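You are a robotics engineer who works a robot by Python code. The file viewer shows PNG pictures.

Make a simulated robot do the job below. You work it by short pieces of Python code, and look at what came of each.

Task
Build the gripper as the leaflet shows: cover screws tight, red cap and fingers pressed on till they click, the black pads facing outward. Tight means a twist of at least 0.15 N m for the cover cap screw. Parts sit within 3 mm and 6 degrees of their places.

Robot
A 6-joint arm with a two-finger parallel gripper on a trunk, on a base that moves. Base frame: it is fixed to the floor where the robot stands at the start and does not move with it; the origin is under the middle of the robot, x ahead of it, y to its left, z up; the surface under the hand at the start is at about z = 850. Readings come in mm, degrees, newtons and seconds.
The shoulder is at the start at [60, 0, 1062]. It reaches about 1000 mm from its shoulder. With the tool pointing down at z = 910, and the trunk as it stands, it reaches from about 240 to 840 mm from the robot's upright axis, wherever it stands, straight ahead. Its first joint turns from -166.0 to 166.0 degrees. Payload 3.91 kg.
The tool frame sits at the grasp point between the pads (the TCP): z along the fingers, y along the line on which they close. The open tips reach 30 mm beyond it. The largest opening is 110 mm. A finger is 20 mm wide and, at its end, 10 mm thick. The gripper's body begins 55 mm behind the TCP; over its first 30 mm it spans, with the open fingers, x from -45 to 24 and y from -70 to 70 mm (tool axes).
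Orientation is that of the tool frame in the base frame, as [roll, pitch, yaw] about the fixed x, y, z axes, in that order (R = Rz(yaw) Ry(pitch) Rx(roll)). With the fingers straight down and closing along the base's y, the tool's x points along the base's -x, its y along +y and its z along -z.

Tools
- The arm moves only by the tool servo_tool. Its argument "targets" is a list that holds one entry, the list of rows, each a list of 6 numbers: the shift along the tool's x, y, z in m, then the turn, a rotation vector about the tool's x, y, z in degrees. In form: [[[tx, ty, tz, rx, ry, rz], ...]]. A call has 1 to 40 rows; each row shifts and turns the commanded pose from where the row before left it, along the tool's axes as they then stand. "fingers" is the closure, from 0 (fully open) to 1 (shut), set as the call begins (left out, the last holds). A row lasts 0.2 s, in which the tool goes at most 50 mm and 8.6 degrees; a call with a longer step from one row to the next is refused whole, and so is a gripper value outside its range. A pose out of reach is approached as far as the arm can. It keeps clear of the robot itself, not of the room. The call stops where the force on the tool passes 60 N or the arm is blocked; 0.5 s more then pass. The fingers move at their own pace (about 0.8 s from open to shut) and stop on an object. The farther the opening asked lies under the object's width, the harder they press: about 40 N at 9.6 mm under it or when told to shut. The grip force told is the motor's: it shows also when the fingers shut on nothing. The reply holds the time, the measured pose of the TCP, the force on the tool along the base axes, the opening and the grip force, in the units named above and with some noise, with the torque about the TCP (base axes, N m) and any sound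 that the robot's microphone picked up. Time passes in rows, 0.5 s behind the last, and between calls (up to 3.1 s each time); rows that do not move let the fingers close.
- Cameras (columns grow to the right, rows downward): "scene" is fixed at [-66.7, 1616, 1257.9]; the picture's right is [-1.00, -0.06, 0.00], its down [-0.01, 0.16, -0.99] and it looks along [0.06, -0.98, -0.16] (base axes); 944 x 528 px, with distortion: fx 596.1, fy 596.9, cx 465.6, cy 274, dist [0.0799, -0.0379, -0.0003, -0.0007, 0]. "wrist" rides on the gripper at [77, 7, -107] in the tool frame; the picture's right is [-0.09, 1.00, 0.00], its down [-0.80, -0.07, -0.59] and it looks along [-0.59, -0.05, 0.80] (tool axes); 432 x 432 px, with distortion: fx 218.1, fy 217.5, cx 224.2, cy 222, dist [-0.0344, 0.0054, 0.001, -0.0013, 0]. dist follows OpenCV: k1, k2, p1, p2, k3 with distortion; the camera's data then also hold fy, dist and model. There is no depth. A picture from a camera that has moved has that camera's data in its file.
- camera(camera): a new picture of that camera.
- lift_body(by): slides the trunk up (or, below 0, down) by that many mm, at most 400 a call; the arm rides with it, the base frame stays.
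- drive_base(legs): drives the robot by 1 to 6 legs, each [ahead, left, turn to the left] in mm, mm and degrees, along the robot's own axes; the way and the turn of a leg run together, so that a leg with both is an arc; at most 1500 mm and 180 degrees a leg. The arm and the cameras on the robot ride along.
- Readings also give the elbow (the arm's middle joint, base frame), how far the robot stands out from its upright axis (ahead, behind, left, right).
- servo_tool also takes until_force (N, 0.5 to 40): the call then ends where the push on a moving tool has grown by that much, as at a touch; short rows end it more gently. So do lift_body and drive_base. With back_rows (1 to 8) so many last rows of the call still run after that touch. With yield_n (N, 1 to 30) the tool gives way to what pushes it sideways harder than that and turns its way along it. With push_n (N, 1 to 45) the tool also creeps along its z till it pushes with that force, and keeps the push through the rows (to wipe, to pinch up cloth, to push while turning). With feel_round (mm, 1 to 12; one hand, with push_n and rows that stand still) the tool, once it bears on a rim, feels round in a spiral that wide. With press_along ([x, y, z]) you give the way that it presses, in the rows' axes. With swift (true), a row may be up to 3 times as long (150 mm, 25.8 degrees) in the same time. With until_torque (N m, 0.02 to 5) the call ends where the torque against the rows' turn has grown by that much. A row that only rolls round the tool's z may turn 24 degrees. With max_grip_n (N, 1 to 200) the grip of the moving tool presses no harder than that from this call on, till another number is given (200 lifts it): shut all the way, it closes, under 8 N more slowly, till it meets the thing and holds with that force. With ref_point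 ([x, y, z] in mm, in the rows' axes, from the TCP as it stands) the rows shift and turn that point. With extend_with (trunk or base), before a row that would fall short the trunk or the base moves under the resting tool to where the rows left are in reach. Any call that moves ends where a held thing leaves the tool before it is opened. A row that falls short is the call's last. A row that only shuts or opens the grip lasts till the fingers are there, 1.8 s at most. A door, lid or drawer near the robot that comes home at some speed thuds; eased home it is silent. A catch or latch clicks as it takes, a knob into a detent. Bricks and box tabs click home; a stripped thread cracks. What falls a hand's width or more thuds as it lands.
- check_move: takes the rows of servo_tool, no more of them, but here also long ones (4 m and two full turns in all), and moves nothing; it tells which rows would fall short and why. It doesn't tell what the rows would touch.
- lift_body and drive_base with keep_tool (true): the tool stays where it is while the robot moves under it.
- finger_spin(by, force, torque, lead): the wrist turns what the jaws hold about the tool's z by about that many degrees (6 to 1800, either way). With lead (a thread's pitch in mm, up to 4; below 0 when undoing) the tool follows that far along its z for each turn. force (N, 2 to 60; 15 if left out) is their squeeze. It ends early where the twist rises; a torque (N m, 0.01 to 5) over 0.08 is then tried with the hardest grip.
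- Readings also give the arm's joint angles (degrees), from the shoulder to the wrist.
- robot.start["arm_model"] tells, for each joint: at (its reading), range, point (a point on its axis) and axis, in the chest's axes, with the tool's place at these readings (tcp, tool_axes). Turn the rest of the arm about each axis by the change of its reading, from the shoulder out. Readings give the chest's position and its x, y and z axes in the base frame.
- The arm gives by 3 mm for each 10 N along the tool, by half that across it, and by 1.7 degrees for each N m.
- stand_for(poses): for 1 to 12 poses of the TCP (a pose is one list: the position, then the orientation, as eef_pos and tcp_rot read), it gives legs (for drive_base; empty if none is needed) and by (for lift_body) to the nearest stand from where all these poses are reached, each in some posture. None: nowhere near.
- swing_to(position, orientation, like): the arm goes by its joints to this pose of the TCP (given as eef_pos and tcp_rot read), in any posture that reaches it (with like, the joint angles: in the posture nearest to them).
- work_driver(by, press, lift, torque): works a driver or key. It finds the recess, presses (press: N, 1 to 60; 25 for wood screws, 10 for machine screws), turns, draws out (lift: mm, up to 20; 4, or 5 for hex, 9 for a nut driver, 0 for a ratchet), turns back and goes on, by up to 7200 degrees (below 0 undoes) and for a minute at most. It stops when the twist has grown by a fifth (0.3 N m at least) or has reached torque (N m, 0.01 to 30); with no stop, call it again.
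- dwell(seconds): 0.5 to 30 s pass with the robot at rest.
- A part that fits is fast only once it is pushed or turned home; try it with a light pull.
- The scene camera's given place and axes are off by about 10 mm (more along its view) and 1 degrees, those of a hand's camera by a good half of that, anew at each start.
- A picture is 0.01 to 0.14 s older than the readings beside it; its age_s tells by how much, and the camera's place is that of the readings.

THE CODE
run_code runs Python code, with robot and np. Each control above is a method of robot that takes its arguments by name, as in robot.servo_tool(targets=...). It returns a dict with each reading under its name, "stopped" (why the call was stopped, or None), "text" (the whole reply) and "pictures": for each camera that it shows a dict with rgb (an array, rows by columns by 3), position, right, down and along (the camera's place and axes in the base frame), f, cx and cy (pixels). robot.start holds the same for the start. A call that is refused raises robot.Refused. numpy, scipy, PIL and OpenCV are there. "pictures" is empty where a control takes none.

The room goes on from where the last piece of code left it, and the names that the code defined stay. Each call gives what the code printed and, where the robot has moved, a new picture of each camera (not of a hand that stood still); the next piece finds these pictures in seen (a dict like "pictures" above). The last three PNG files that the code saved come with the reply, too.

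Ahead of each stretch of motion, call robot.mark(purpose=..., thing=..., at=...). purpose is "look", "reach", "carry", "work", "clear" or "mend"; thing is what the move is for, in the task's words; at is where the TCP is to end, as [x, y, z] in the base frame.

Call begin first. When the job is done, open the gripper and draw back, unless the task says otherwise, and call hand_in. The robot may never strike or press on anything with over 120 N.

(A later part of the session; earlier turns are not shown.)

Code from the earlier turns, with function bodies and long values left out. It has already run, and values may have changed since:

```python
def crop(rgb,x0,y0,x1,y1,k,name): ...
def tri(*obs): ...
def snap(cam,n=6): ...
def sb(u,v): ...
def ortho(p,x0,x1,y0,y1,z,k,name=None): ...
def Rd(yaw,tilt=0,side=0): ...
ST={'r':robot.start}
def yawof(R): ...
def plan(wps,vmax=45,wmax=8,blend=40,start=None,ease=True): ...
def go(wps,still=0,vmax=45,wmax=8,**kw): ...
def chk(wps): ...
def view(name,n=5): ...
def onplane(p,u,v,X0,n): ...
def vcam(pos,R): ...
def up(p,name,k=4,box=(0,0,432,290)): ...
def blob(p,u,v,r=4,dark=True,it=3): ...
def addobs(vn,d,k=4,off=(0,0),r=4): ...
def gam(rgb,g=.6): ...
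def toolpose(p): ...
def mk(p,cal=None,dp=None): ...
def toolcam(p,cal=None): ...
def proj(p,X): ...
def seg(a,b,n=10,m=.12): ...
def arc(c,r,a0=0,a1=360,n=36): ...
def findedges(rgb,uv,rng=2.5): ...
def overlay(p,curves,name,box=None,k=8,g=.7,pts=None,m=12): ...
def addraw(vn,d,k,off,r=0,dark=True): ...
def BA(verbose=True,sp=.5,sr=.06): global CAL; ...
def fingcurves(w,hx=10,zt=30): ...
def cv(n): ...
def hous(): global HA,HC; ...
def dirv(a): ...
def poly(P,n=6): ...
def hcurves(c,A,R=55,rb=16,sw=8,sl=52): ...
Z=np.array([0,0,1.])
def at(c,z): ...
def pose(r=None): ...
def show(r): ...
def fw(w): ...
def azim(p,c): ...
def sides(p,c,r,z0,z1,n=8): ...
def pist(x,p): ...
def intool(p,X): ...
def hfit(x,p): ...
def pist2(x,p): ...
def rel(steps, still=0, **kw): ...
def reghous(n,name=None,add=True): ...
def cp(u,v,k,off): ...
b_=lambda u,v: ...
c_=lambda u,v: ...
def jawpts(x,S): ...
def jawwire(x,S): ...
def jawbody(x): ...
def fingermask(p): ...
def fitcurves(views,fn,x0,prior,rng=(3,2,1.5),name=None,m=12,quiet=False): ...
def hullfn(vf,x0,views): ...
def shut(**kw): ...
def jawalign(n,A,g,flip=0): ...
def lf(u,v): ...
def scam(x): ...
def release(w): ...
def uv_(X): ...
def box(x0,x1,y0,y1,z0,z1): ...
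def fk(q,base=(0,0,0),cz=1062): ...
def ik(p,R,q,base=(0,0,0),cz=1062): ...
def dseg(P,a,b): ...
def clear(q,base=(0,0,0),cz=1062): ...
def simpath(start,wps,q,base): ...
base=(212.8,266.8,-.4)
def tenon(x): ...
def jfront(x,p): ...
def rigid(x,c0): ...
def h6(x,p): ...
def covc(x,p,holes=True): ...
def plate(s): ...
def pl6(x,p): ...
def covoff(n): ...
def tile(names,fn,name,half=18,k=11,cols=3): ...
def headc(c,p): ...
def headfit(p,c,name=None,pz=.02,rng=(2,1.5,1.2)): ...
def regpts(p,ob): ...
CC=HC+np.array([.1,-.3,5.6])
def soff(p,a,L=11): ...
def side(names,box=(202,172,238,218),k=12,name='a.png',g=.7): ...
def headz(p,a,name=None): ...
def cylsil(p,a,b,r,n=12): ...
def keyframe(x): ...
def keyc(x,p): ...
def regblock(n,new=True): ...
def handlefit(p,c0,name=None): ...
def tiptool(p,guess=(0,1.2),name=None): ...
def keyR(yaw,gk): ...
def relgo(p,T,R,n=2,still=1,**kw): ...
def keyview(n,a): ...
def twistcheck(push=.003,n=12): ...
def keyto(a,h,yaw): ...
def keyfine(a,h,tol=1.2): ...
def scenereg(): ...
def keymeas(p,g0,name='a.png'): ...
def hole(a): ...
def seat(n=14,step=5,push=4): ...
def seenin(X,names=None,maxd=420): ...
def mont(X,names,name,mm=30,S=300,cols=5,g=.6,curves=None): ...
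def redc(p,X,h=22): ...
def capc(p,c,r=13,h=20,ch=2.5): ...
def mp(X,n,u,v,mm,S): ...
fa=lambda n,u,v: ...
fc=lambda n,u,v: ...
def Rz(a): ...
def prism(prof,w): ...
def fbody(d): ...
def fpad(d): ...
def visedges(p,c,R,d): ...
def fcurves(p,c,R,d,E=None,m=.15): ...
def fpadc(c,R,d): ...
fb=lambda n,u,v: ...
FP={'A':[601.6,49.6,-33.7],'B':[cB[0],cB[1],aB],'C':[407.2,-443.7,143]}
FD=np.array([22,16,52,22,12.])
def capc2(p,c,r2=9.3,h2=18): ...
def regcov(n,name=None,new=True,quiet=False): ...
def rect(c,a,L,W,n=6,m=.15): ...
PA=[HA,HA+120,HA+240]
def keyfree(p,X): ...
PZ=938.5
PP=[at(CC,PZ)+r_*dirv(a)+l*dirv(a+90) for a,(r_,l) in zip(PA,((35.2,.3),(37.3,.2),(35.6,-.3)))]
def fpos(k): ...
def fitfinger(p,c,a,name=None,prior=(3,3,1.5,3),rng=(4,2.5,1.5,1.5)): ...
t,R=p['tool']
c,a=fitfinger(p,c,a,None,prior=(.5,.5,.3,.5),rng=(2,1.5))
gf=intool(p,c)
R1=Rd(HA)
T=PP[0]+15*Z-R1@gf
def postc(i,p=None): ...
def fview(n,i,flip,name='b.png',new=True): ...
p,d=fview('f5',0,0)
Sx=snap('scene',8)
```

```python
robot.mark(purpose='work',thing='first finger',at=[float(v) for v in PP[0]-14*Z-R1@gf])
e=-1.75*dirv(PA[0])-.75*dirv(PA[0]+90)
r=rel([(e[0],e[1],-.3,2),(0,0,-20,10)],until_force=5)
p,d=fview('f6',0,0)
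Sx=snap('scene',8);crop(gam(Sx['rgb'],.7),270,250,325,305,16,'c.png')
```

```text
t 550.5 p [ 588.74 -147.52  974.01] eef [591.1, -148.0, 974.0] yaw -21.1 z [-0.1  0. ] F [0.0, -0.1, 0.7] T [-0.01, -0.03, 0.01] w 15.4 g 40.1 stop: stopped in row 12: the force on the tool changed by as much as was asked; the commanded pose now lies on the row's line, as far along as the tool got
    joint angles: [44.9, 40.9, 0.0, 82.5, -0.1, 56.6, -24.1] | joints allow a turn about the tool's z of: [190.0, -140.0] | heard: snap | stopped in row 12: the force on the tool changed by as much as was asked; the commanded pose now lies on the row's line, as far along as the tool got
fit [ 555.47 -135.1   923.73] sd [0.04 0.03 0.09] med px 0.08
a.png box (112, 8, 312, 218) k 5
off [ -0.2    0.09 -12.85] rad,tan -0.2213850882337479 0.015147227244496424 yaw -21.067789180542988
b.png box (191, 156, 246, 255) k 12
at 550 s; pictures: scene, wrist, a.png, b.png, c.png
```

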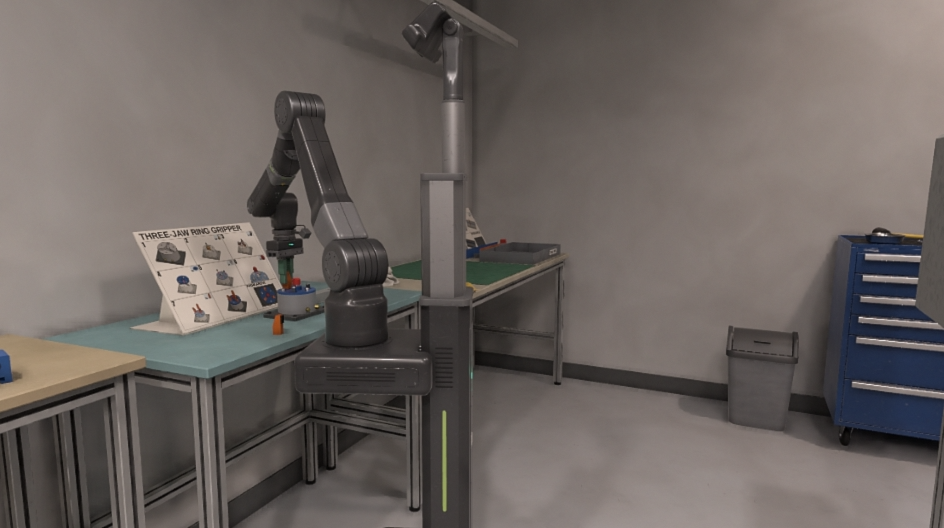

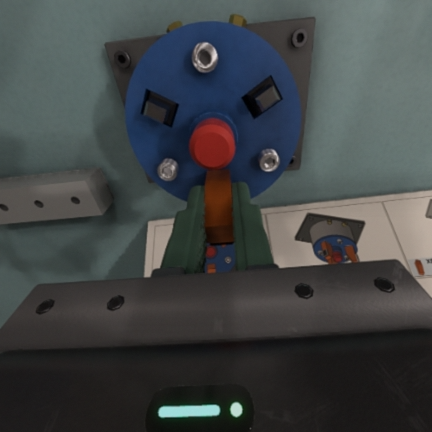

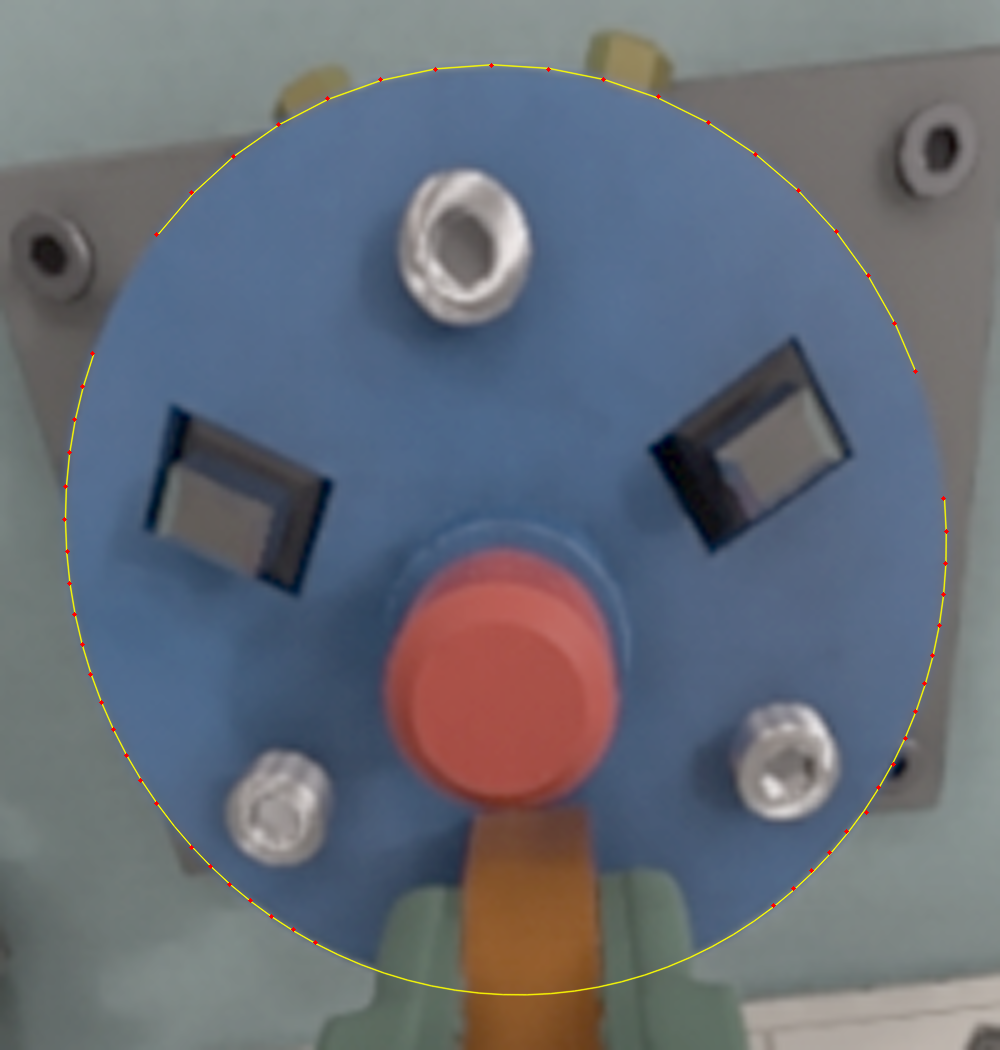

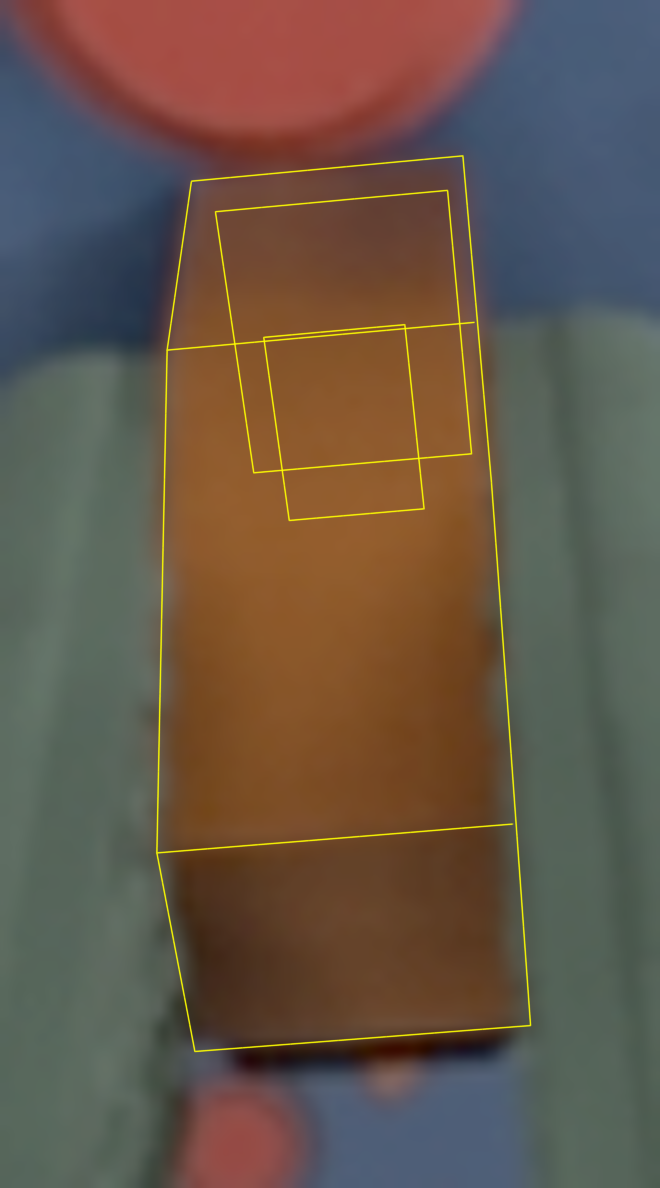

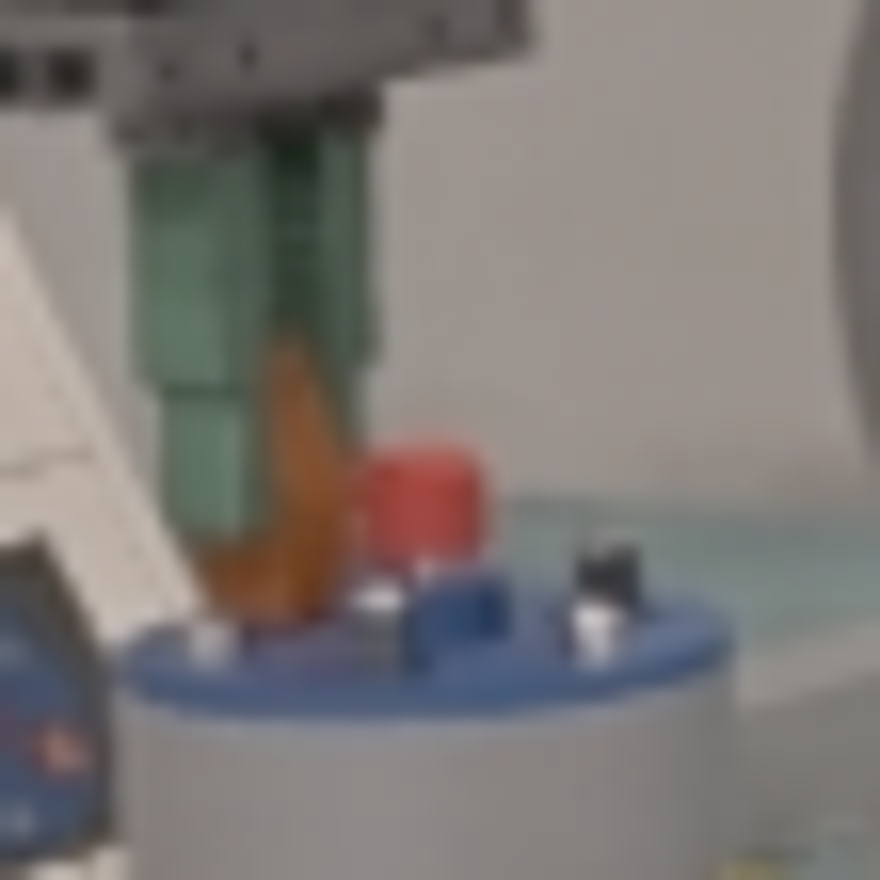

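```python
r=rel([(0,0,-8,5)],until_force=12)
p,d=fview('f7',0,0)
def pullcheck(F=2.5):
    f=np.mean([robot.camera(camera='wrist').get('ft_force',ST['r']['ft_force'])[2] for i in range(3)]);dz=float(np.clip((f+F)/2.5,.6,2.5));print('force',f,'up',dz)
    return rel([(0,0,dz,2)],still=3)
if 'pop' not in r['text']:
    r=pullcheck();p,d=fview('f8',0,0)
```

```text
t 551.9 p [ 589.05 -147.56  973.96] eef [591.5, -148.1, 974.0] yaw -21.1 z [-0.1  0. ] F [-0.5, -0.8, 0.0] T [0.0, 0.01, -0.01] w 15.4 g 40.2 stop: stopped in row 5: the force on the tool changed by as much as was asked; the commanded pose now lies on the row's line, as far along as the tool got
    joint angles: [44.8, 40.9, 0.0, 82.4, -0.1, 56.6, -24.0] | joints allow a turn about the tool's z of: [190.0, -140.0] | stopped in row 5: the force on the tool changed by as much as was asked; the commanded pose now lies on the row's line, as far along as the tool got
fit [ 555.44 -135.03  923.71] sd [0.04 0.03 0.09] med px 0.08
a.png box (112, 7, 312, 218) k 5
off [  0.1   -0.03 -12.87] rad,tan 0.10793305846199873 0.009252755015461106 yaw -21.071474004470982
b.png box (191, 156, 246, 255) k 12
force 0.0 up 1.0
t 552.9 p [ 588.92 -147.44  974.37] eef [591.3, -148.0, 974.4] yaw -21.1 z [-0.1  0.1] F [-0.4, 0.4, -3.4] T [-0.02, -0.06, 0.01] w 15.4 g 40.1 stop: None
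    mean force: [0.21, 0.21, -2.22] | joint angles: [44.9, 40.8, 0.0, 82.4, 0.0, 56.7, -24.1] | joints allow a turn about the tool's z of: [190.0, -140.0]
fit [ 555.47 -135.06  923.66] sd [0.04 0.04 0.09] med px 0.07
a.png box (112, 8, 312, 218) k 5
off [ -0.03   0.17 -12.41] rad,tan -0.08845417390170666 0.1494014283903692 yaw -21.067390205400105
b.png box (191, 156, 246, 255) k 12
at 553 s; pictures: scene, wrist, a.png, b.png
```

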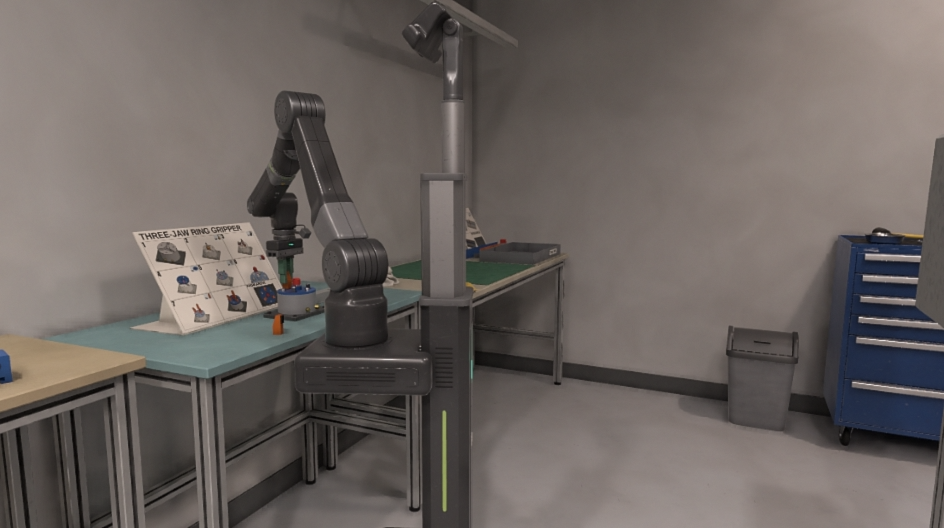

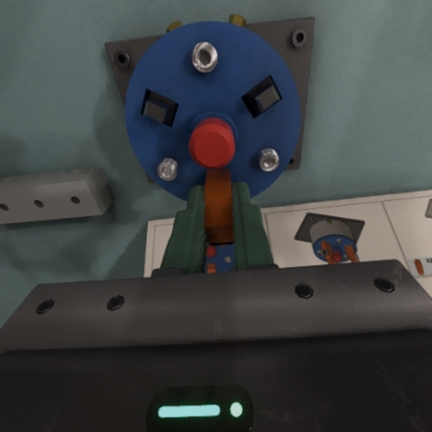

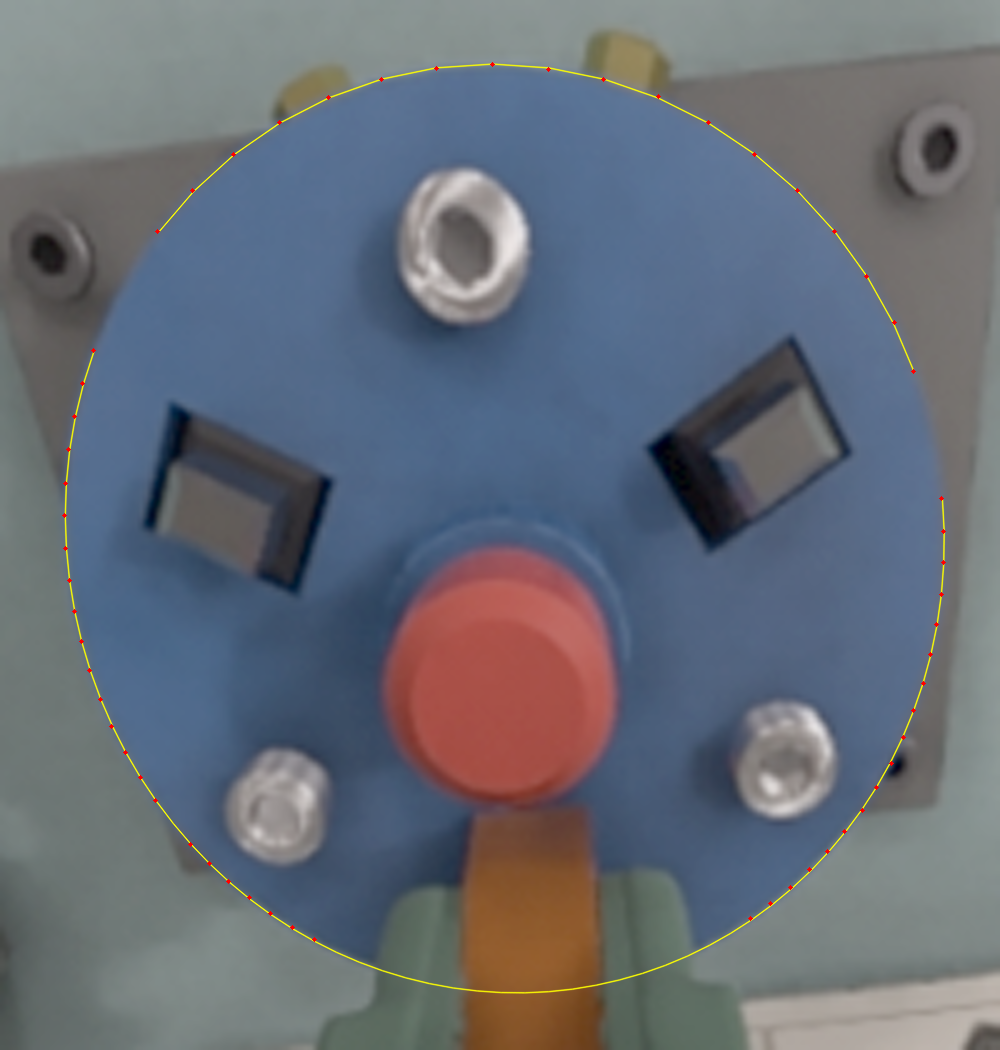

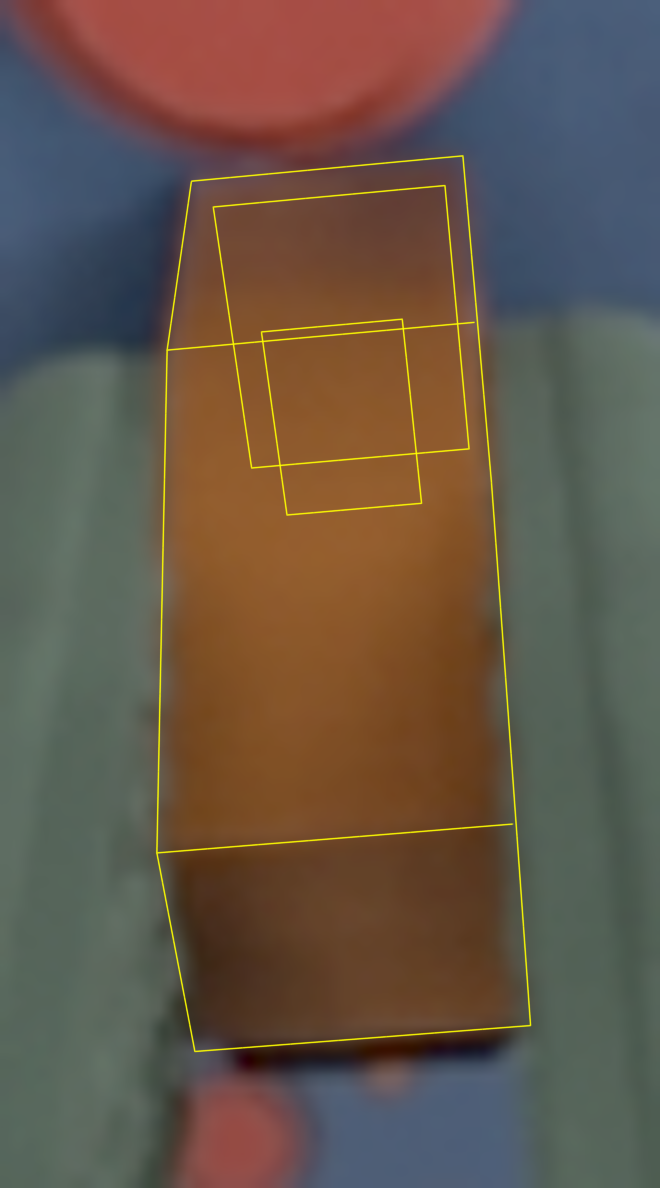

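```python
p0,R0_=pose();cB=fpos('B');RB=Rd(FP['B'][2]-180)
wps=[(p0+50*Z,R0_,25),(at(p0+(cB-p0)*.2,1030),R0_),(at(p0+(cB-p0)*.8,990),RB),(cB+98*Z,RB,25)]
chk(wps+[(cB+47*Z,RB)])
q=simpath(pose(),wps+[(cB+47*Z,RB)],np.array(ST['r']['joint angles']),base)
R2=Rd(PA[1]-180);T=PP[1]+63*Z
q=simpath((cB+47*Z,RB),[(cB+72*Z,RB),(at(cB+(T-cB)*.45,1012),Rd(-45)),(T,R2)],q,base)
```

```text
every row is in reach
13 rows {'fing': 85, 'neck': 136, 'fore': 160, 'mid': 185, 'cam': 200, 'body': 114} umax 674 
 qmin [ 20.  21.   0.  80.  -0.  25. -24.] qmax [ 45.  40.   0. 123.  -0.  63. -13.] maxstep 7.0
12 rows {'fing': 141, 'neck': 192, 'fore': 217, 'mid': 241, 'cam': 232, 'body': 149} umax 620 
 qmin [ 20.  21.   0.  92.  -0.  27. -13.] qmax [ 44.  32.   0. 122.  -0.  56.  37.] maxstep 5.7
at 553 s; pictures: scene, wrist
```

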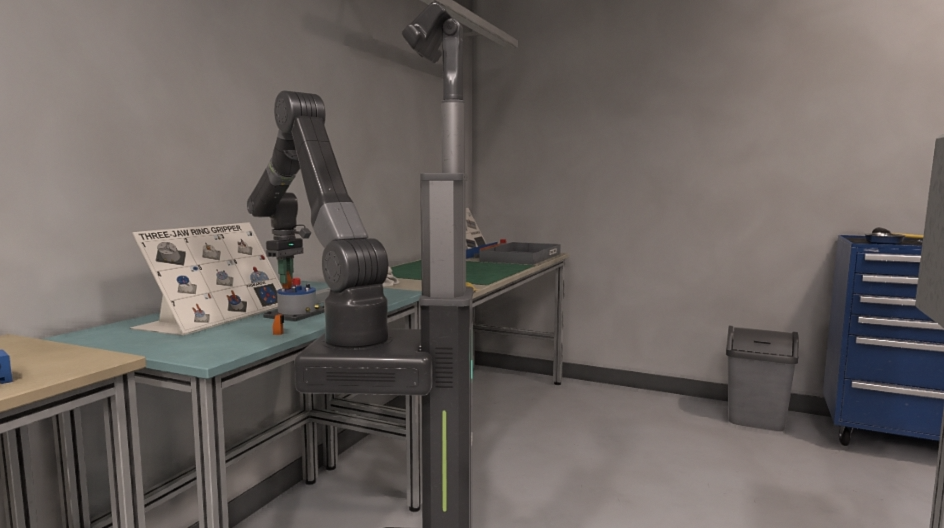

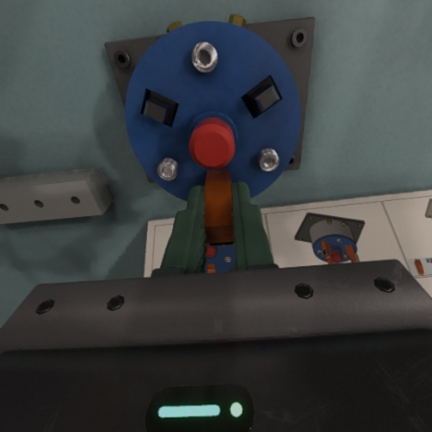

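```python
robot.mark(purpose='clear',thing='first finger',at=[float(v) for v in p0+55*Z])
show(release(32))
robot.mark(purpose='reach',thing='second finger',at=[float(v) for v in cB+47*Z])
wps=[(p0+58*Z,R0_,22),(at(p0+(cB-p0)*.2,1038),R0_,35),(at(p0+(cB-p0)*.8,990),RB),(cB+98*Z,RB,25)]
r=go(wps,still=2)
view('g1');p=cv('g1');t,R=p['tool']
c,a=fitfinger(p,cB,FP['B'][2],'a.png');print(intool(p,c),a-yawof(R))
Sx=snap('scene',8);crop(gam(Sx['rgb'],.7),270,250,325,305,16,'c.png')
```

```text
t 553.7 p [ 588.64 -148.11  976.8 ] eef [588.9, -147.9, 975.4] yaw -21.1 z [0. 0.] F [0.2, 0.4, 1.1] T [-0.01, 0.02, 0.0] w 32.0 g 0.1 stop: None
    mean force: [0.27, -0.01, -1.9] | joint angles: [44.9, 40.7, 0.0, 82.4, 0.0, 56.9, -24.2] | joints allow a turn about the tool's z of: [190.0, -140.0]
t 557.5 p [526.56  99.73 943.28] eef [526.9, 101.1, 944.3] yaw -7.2 z [-0.1 -0.2] F [-0.9, 0.3, 0.6] T [-0.01, -0.02, -0.02] w 32.0 g 0.0 stop: None
    mean force: [0.02, -0.21, 0.1] | joint angles: [20.0, 24.6, 0.0, 120.9, -0.5, 34.4, -12.8] | joints allow a turn about the tool's z of: [180.0, -160.0]
fit [526.25  99.59 846.29 171.94] sd [0.25 0.08 0.6  0.35] med px 0.10
a.png box (195, 135, 242, 199) k 14
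[ 0.09  0.24 96.99] 179.09566593999745
at 558 s; pictures: scene, wrist, a.png, c.png
```

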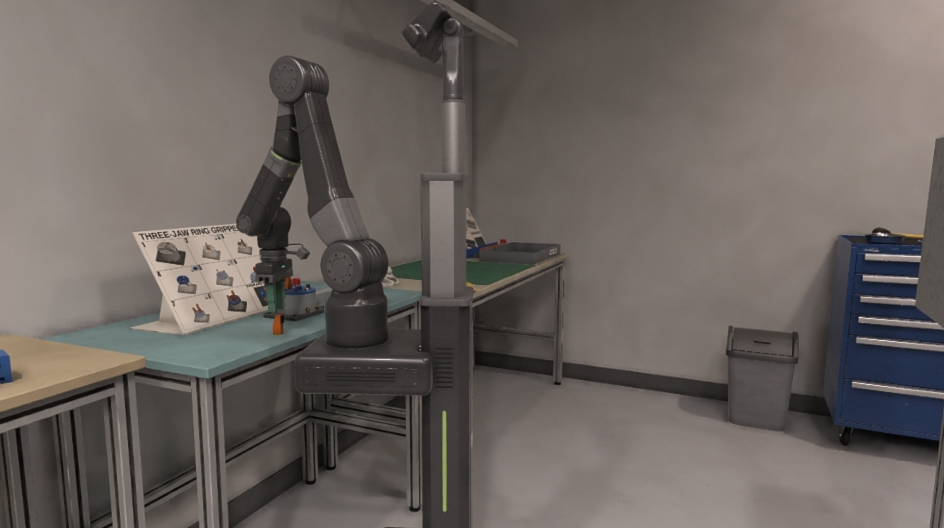

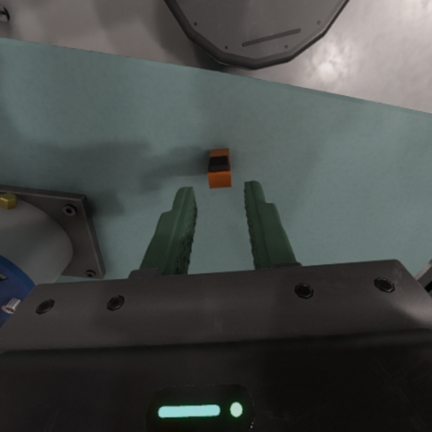

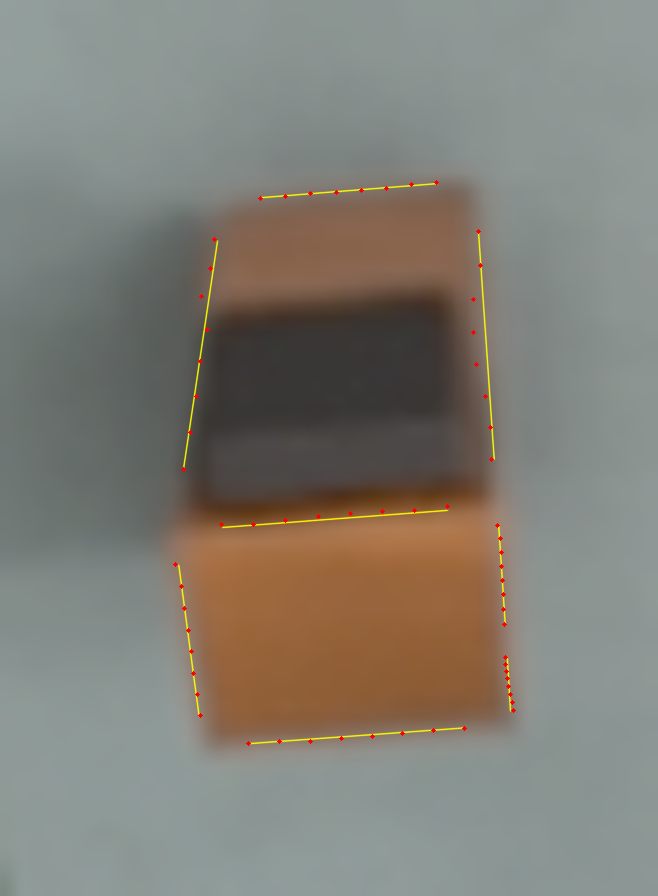

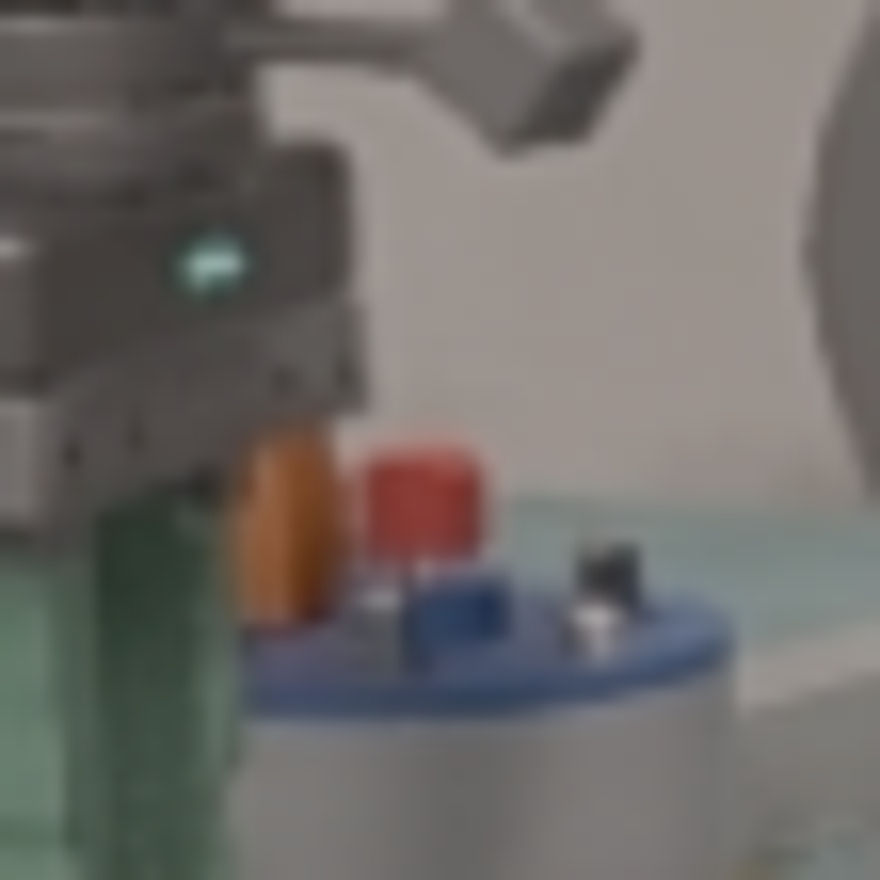

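```python
r=show(robot.servo_tool(targets=[plan([(c+47*Z,Rd(a-180),20)],start=p['tool'])+[[0.]*6]],fingers=fw(28)))
view('g2');p=cv('g2');t,R=p['tool']
c,a=fitfinger(p,c,a,'a.png');print(intool(p,c),a-yawof(R))
```

```text
t 558.9 p [526.23  99.54 893.17] eef [527.5, 100.2, 893.6] yaw -8.2 z [ 0.2 -0.1] F [-0.3, -0.9, 0.1] T [0.02, -0.01, 0.01] w 28.0 g 0.1 stop: None
    joint angles: [20.3, 33.5, 0.0, 122.5, 0.0, 23.8, -12.4] | joints allow a turn about the tool's z of: [180.0, -160.0]
fit [525.3  100.24 847.55 172.14] sd [0.19 0.07 0.29 0.33] med px 0.11
a.png box (190, 157, 247, 243) k 13
[ 1.17  0.65 45.61] 180.35083891721305
at 559 s; pictures: scene, wrist, a.png
```

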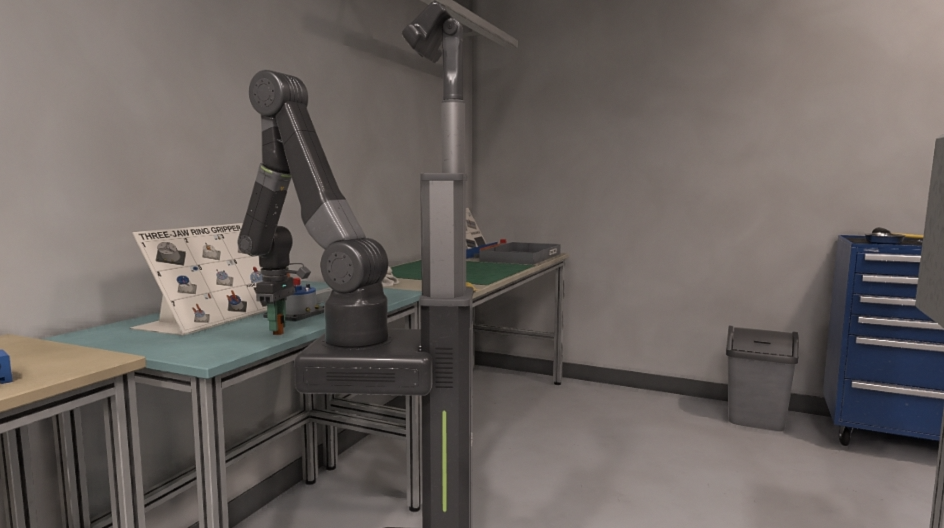

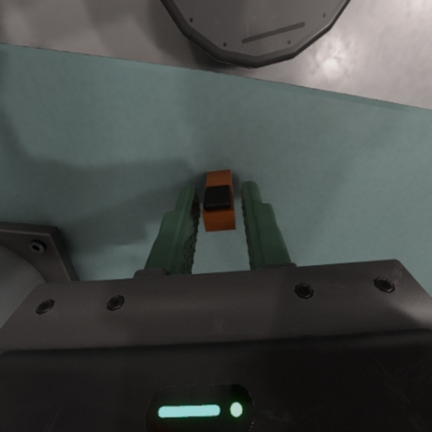

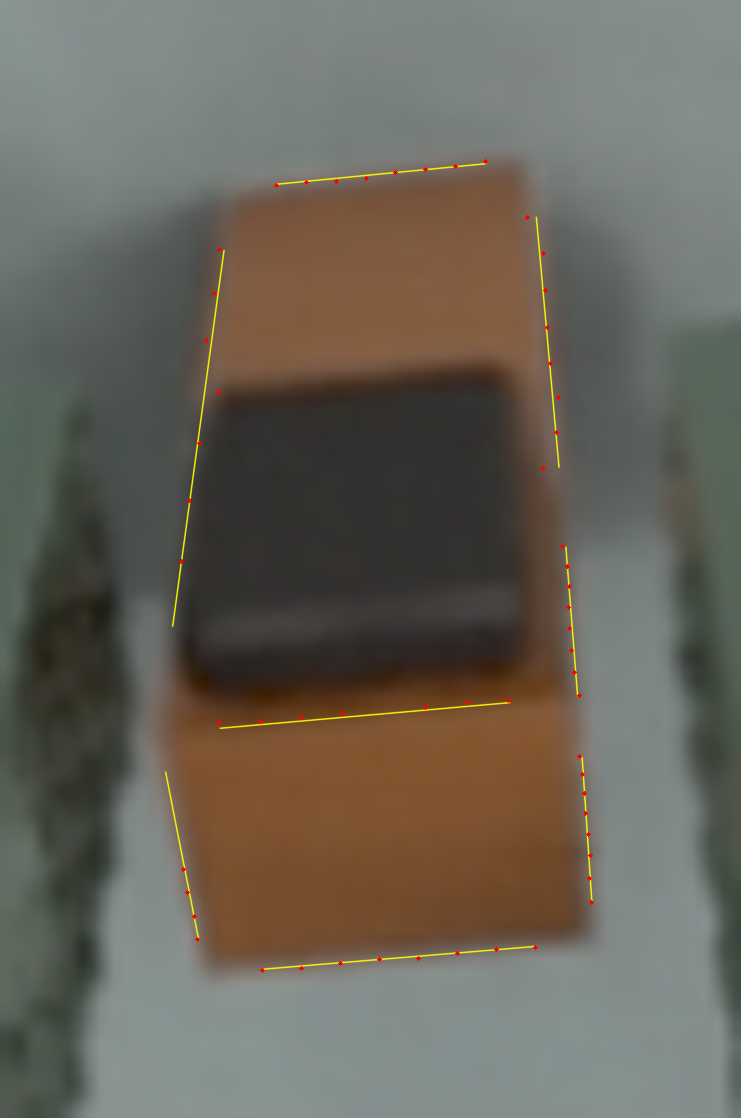

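```python
shut()
view('g3');p=cv('g3');t,R=p['tool']
g0=intool(cv('g2'),c);g0[1]=-.3
c,a=fitfinger(p,t+R@g0,yawof(R)+180,None,prior=(1,.3,.8,.5),rng=(2,1.5));gf=intool(p,c);print(gf,a-yawof(R))
R2=Rd(PA[1]-180);T=PP[1]+15*Z-R2@gf
robot.mark(purpose='carry',thing='second finger',at=[float(v) for v in PP[1]-R2@gf])
r=go([(t+25*Z,R,25),(at(t+(T-t)*.45,1008),Rd(-48)),(T+[-2,14,6],R2),(T,R2,10)],still=2)
p,d=fview('g4',1,1)
```

```text
t 559.7 p [526.49  99.47 893.85] eef [526.5, 100.4, 894.3] yaw -8.2 z [ 0.1 -0.1] F [0.3, -0.3, 0.3] T [0.0, 0.04, 0.03] w 15.4 g 39.9 stop: None
    mean force: [0.12, 0.26, 0.01] | joint angles: [20.2, 33.4, 0.0, 122.4, 0.0, 24.0, -12.3] | joints allow a turn about the tool's z of: [180.0, -160.0]
fit [525.    99.12 847.58 172.06] sd [0.18 0.12 0.3  0.51] med px 0.07
[ 1.51 -0.53 46.27] 180.27574003405715
t 563.6 p [553.67 -99.2  998.06] eef [554.0, -96.5, 999.6] yaw -81.0 z [-0.2  0.2] F [-0.1, 0.0, -0.1] T [0.0, 0.01, 0.03] w 15.3 g 39.7 stop: None
    mean force: [-0.09, 0.05, -0.14] | joint angles: [43.6, 32.5, 0.0, 92.4, 0.0, 55.3, 37.0] | joints allow a turn about the tool's z of: [130.0, -210.0]
fit [ 555.13 -137.46  922.94] sd [0.07 0.1  0.21] med px 0.11
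a.png box (147, 134, 292, 263) k 8
off [ 3.57  3.04 13.77] rad,tan 2.453152199305518 -3.997581384258117 yaw -80.97440212313926
b.png box (187, 149, 245, 242) k 12
at 564 s; pictures: scene, wrist, a.png, b.png
```

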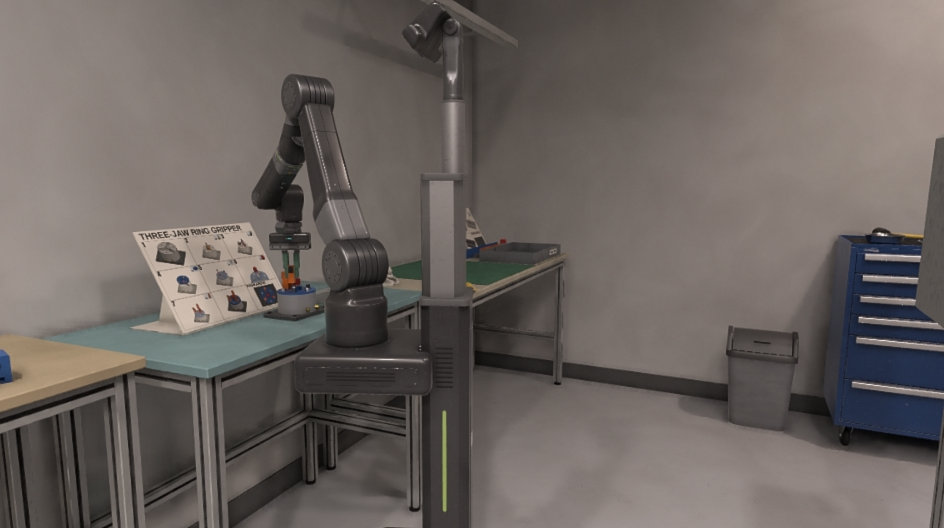

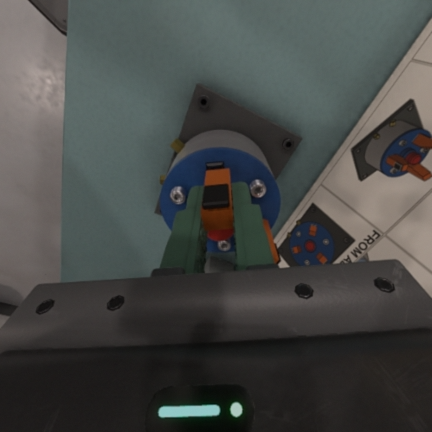

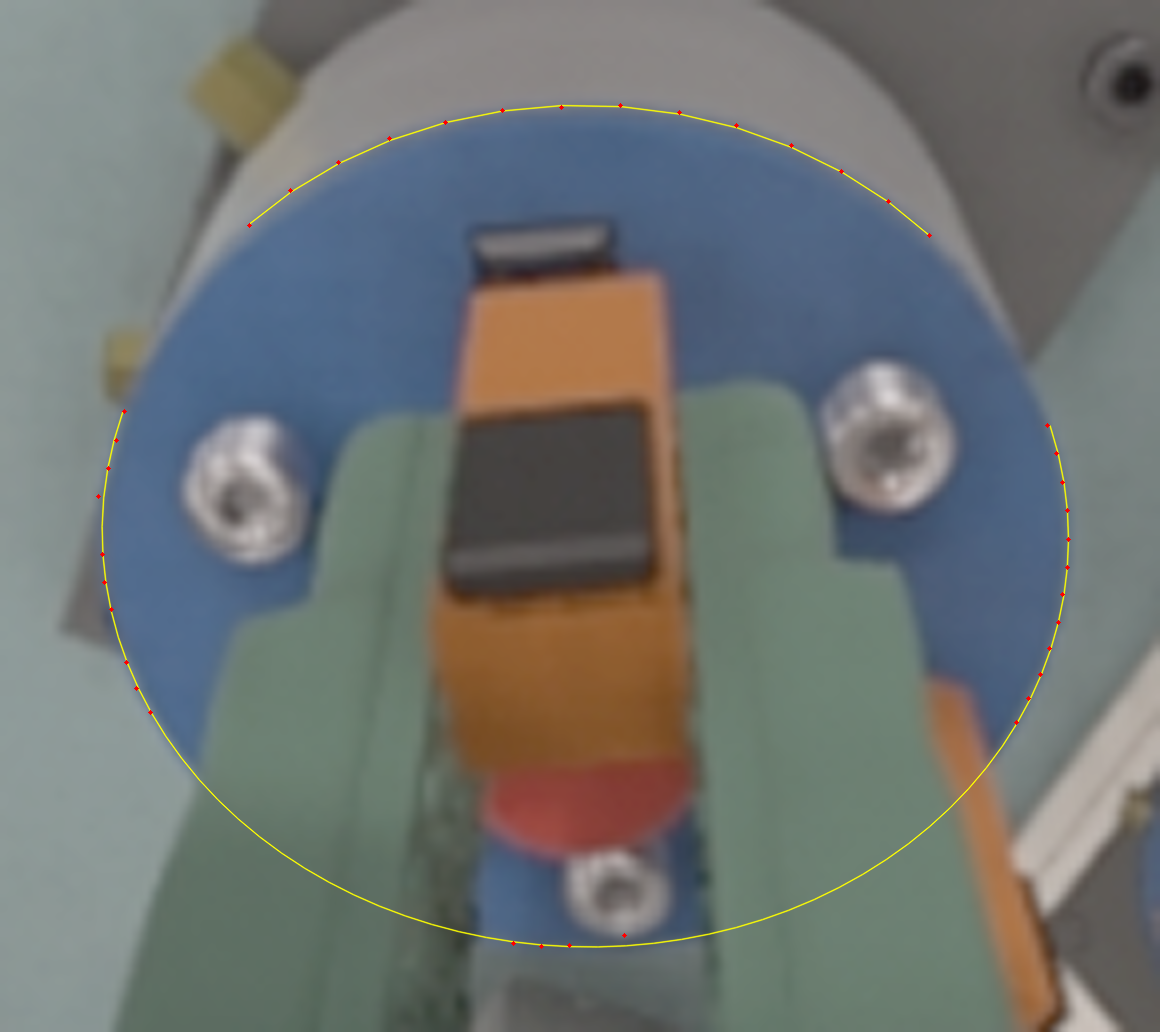

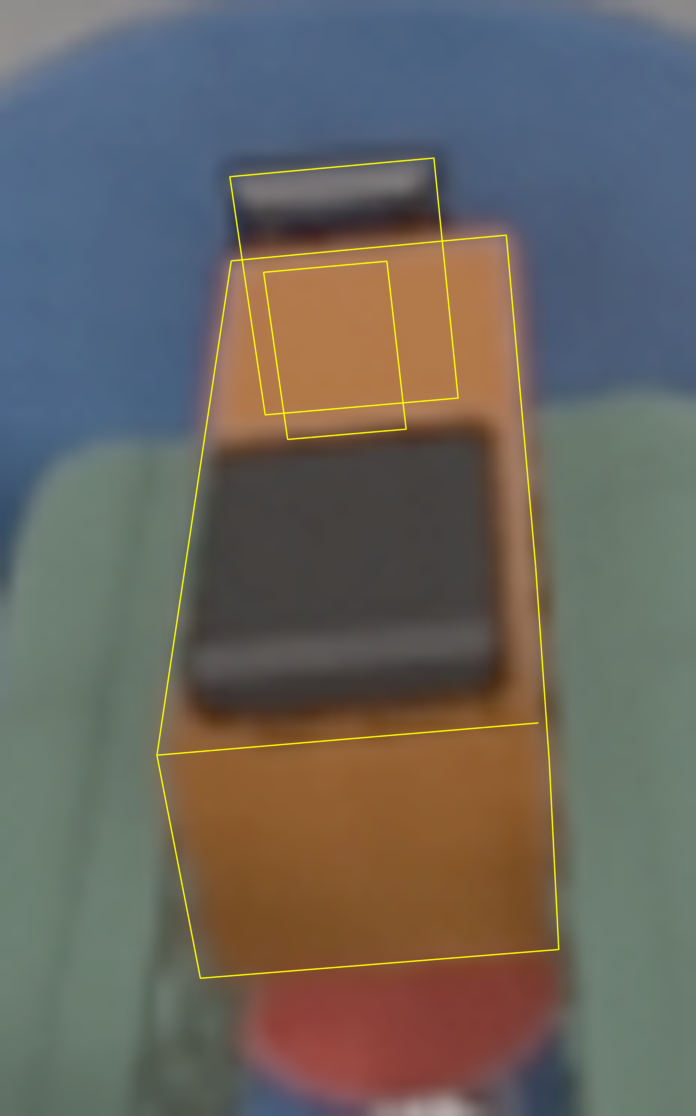

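```python
gf[1]=-.3;t,R=p['tool'];d=t+R@gf-PP[1]
r=relgo(p,PP[1]+4.5*Z-R2@gf+at(d,0)*.2,R2,still=2)
p,d=fview('g5',1,1)
Sx=snap('scene',8);crop(gam(Sx['rgb'],.7),270,250,325,305,16,'c.png')
```

```text
t 564.5 p [549.22 -99.08 989.84] eef [549.5, -99.2, 990.4] yaw -81.0 z [-0.1  0. ] F [0.2, -0.4, -0.1] T [0.0, 0.04, 0.01] w 15.3 g 40.4 stop: None
    mean force: [-0.04, -0.51, -0.62] | joint angles: [44.1, 33.2, 0.0, 93.1, 0.0, 53.8, 36.5] | joints allow a turn about the tool's z of: [130.0, -210.0]
fit [ 554.34 -136.24  924.41] sd [0.07 0.1  0.21] med px 0.13
a.png box (148, 137, 298, 269) k 8
off [0.2  1.81 4.07] rad,tan 1.7576694935202546 -0.4811667071835029 yaw -81.02890326299925
b.png box (188, 152, 245, 241) k 13
at 565 s; pictures: scene, wrist, a.png, b.png, c.png
```

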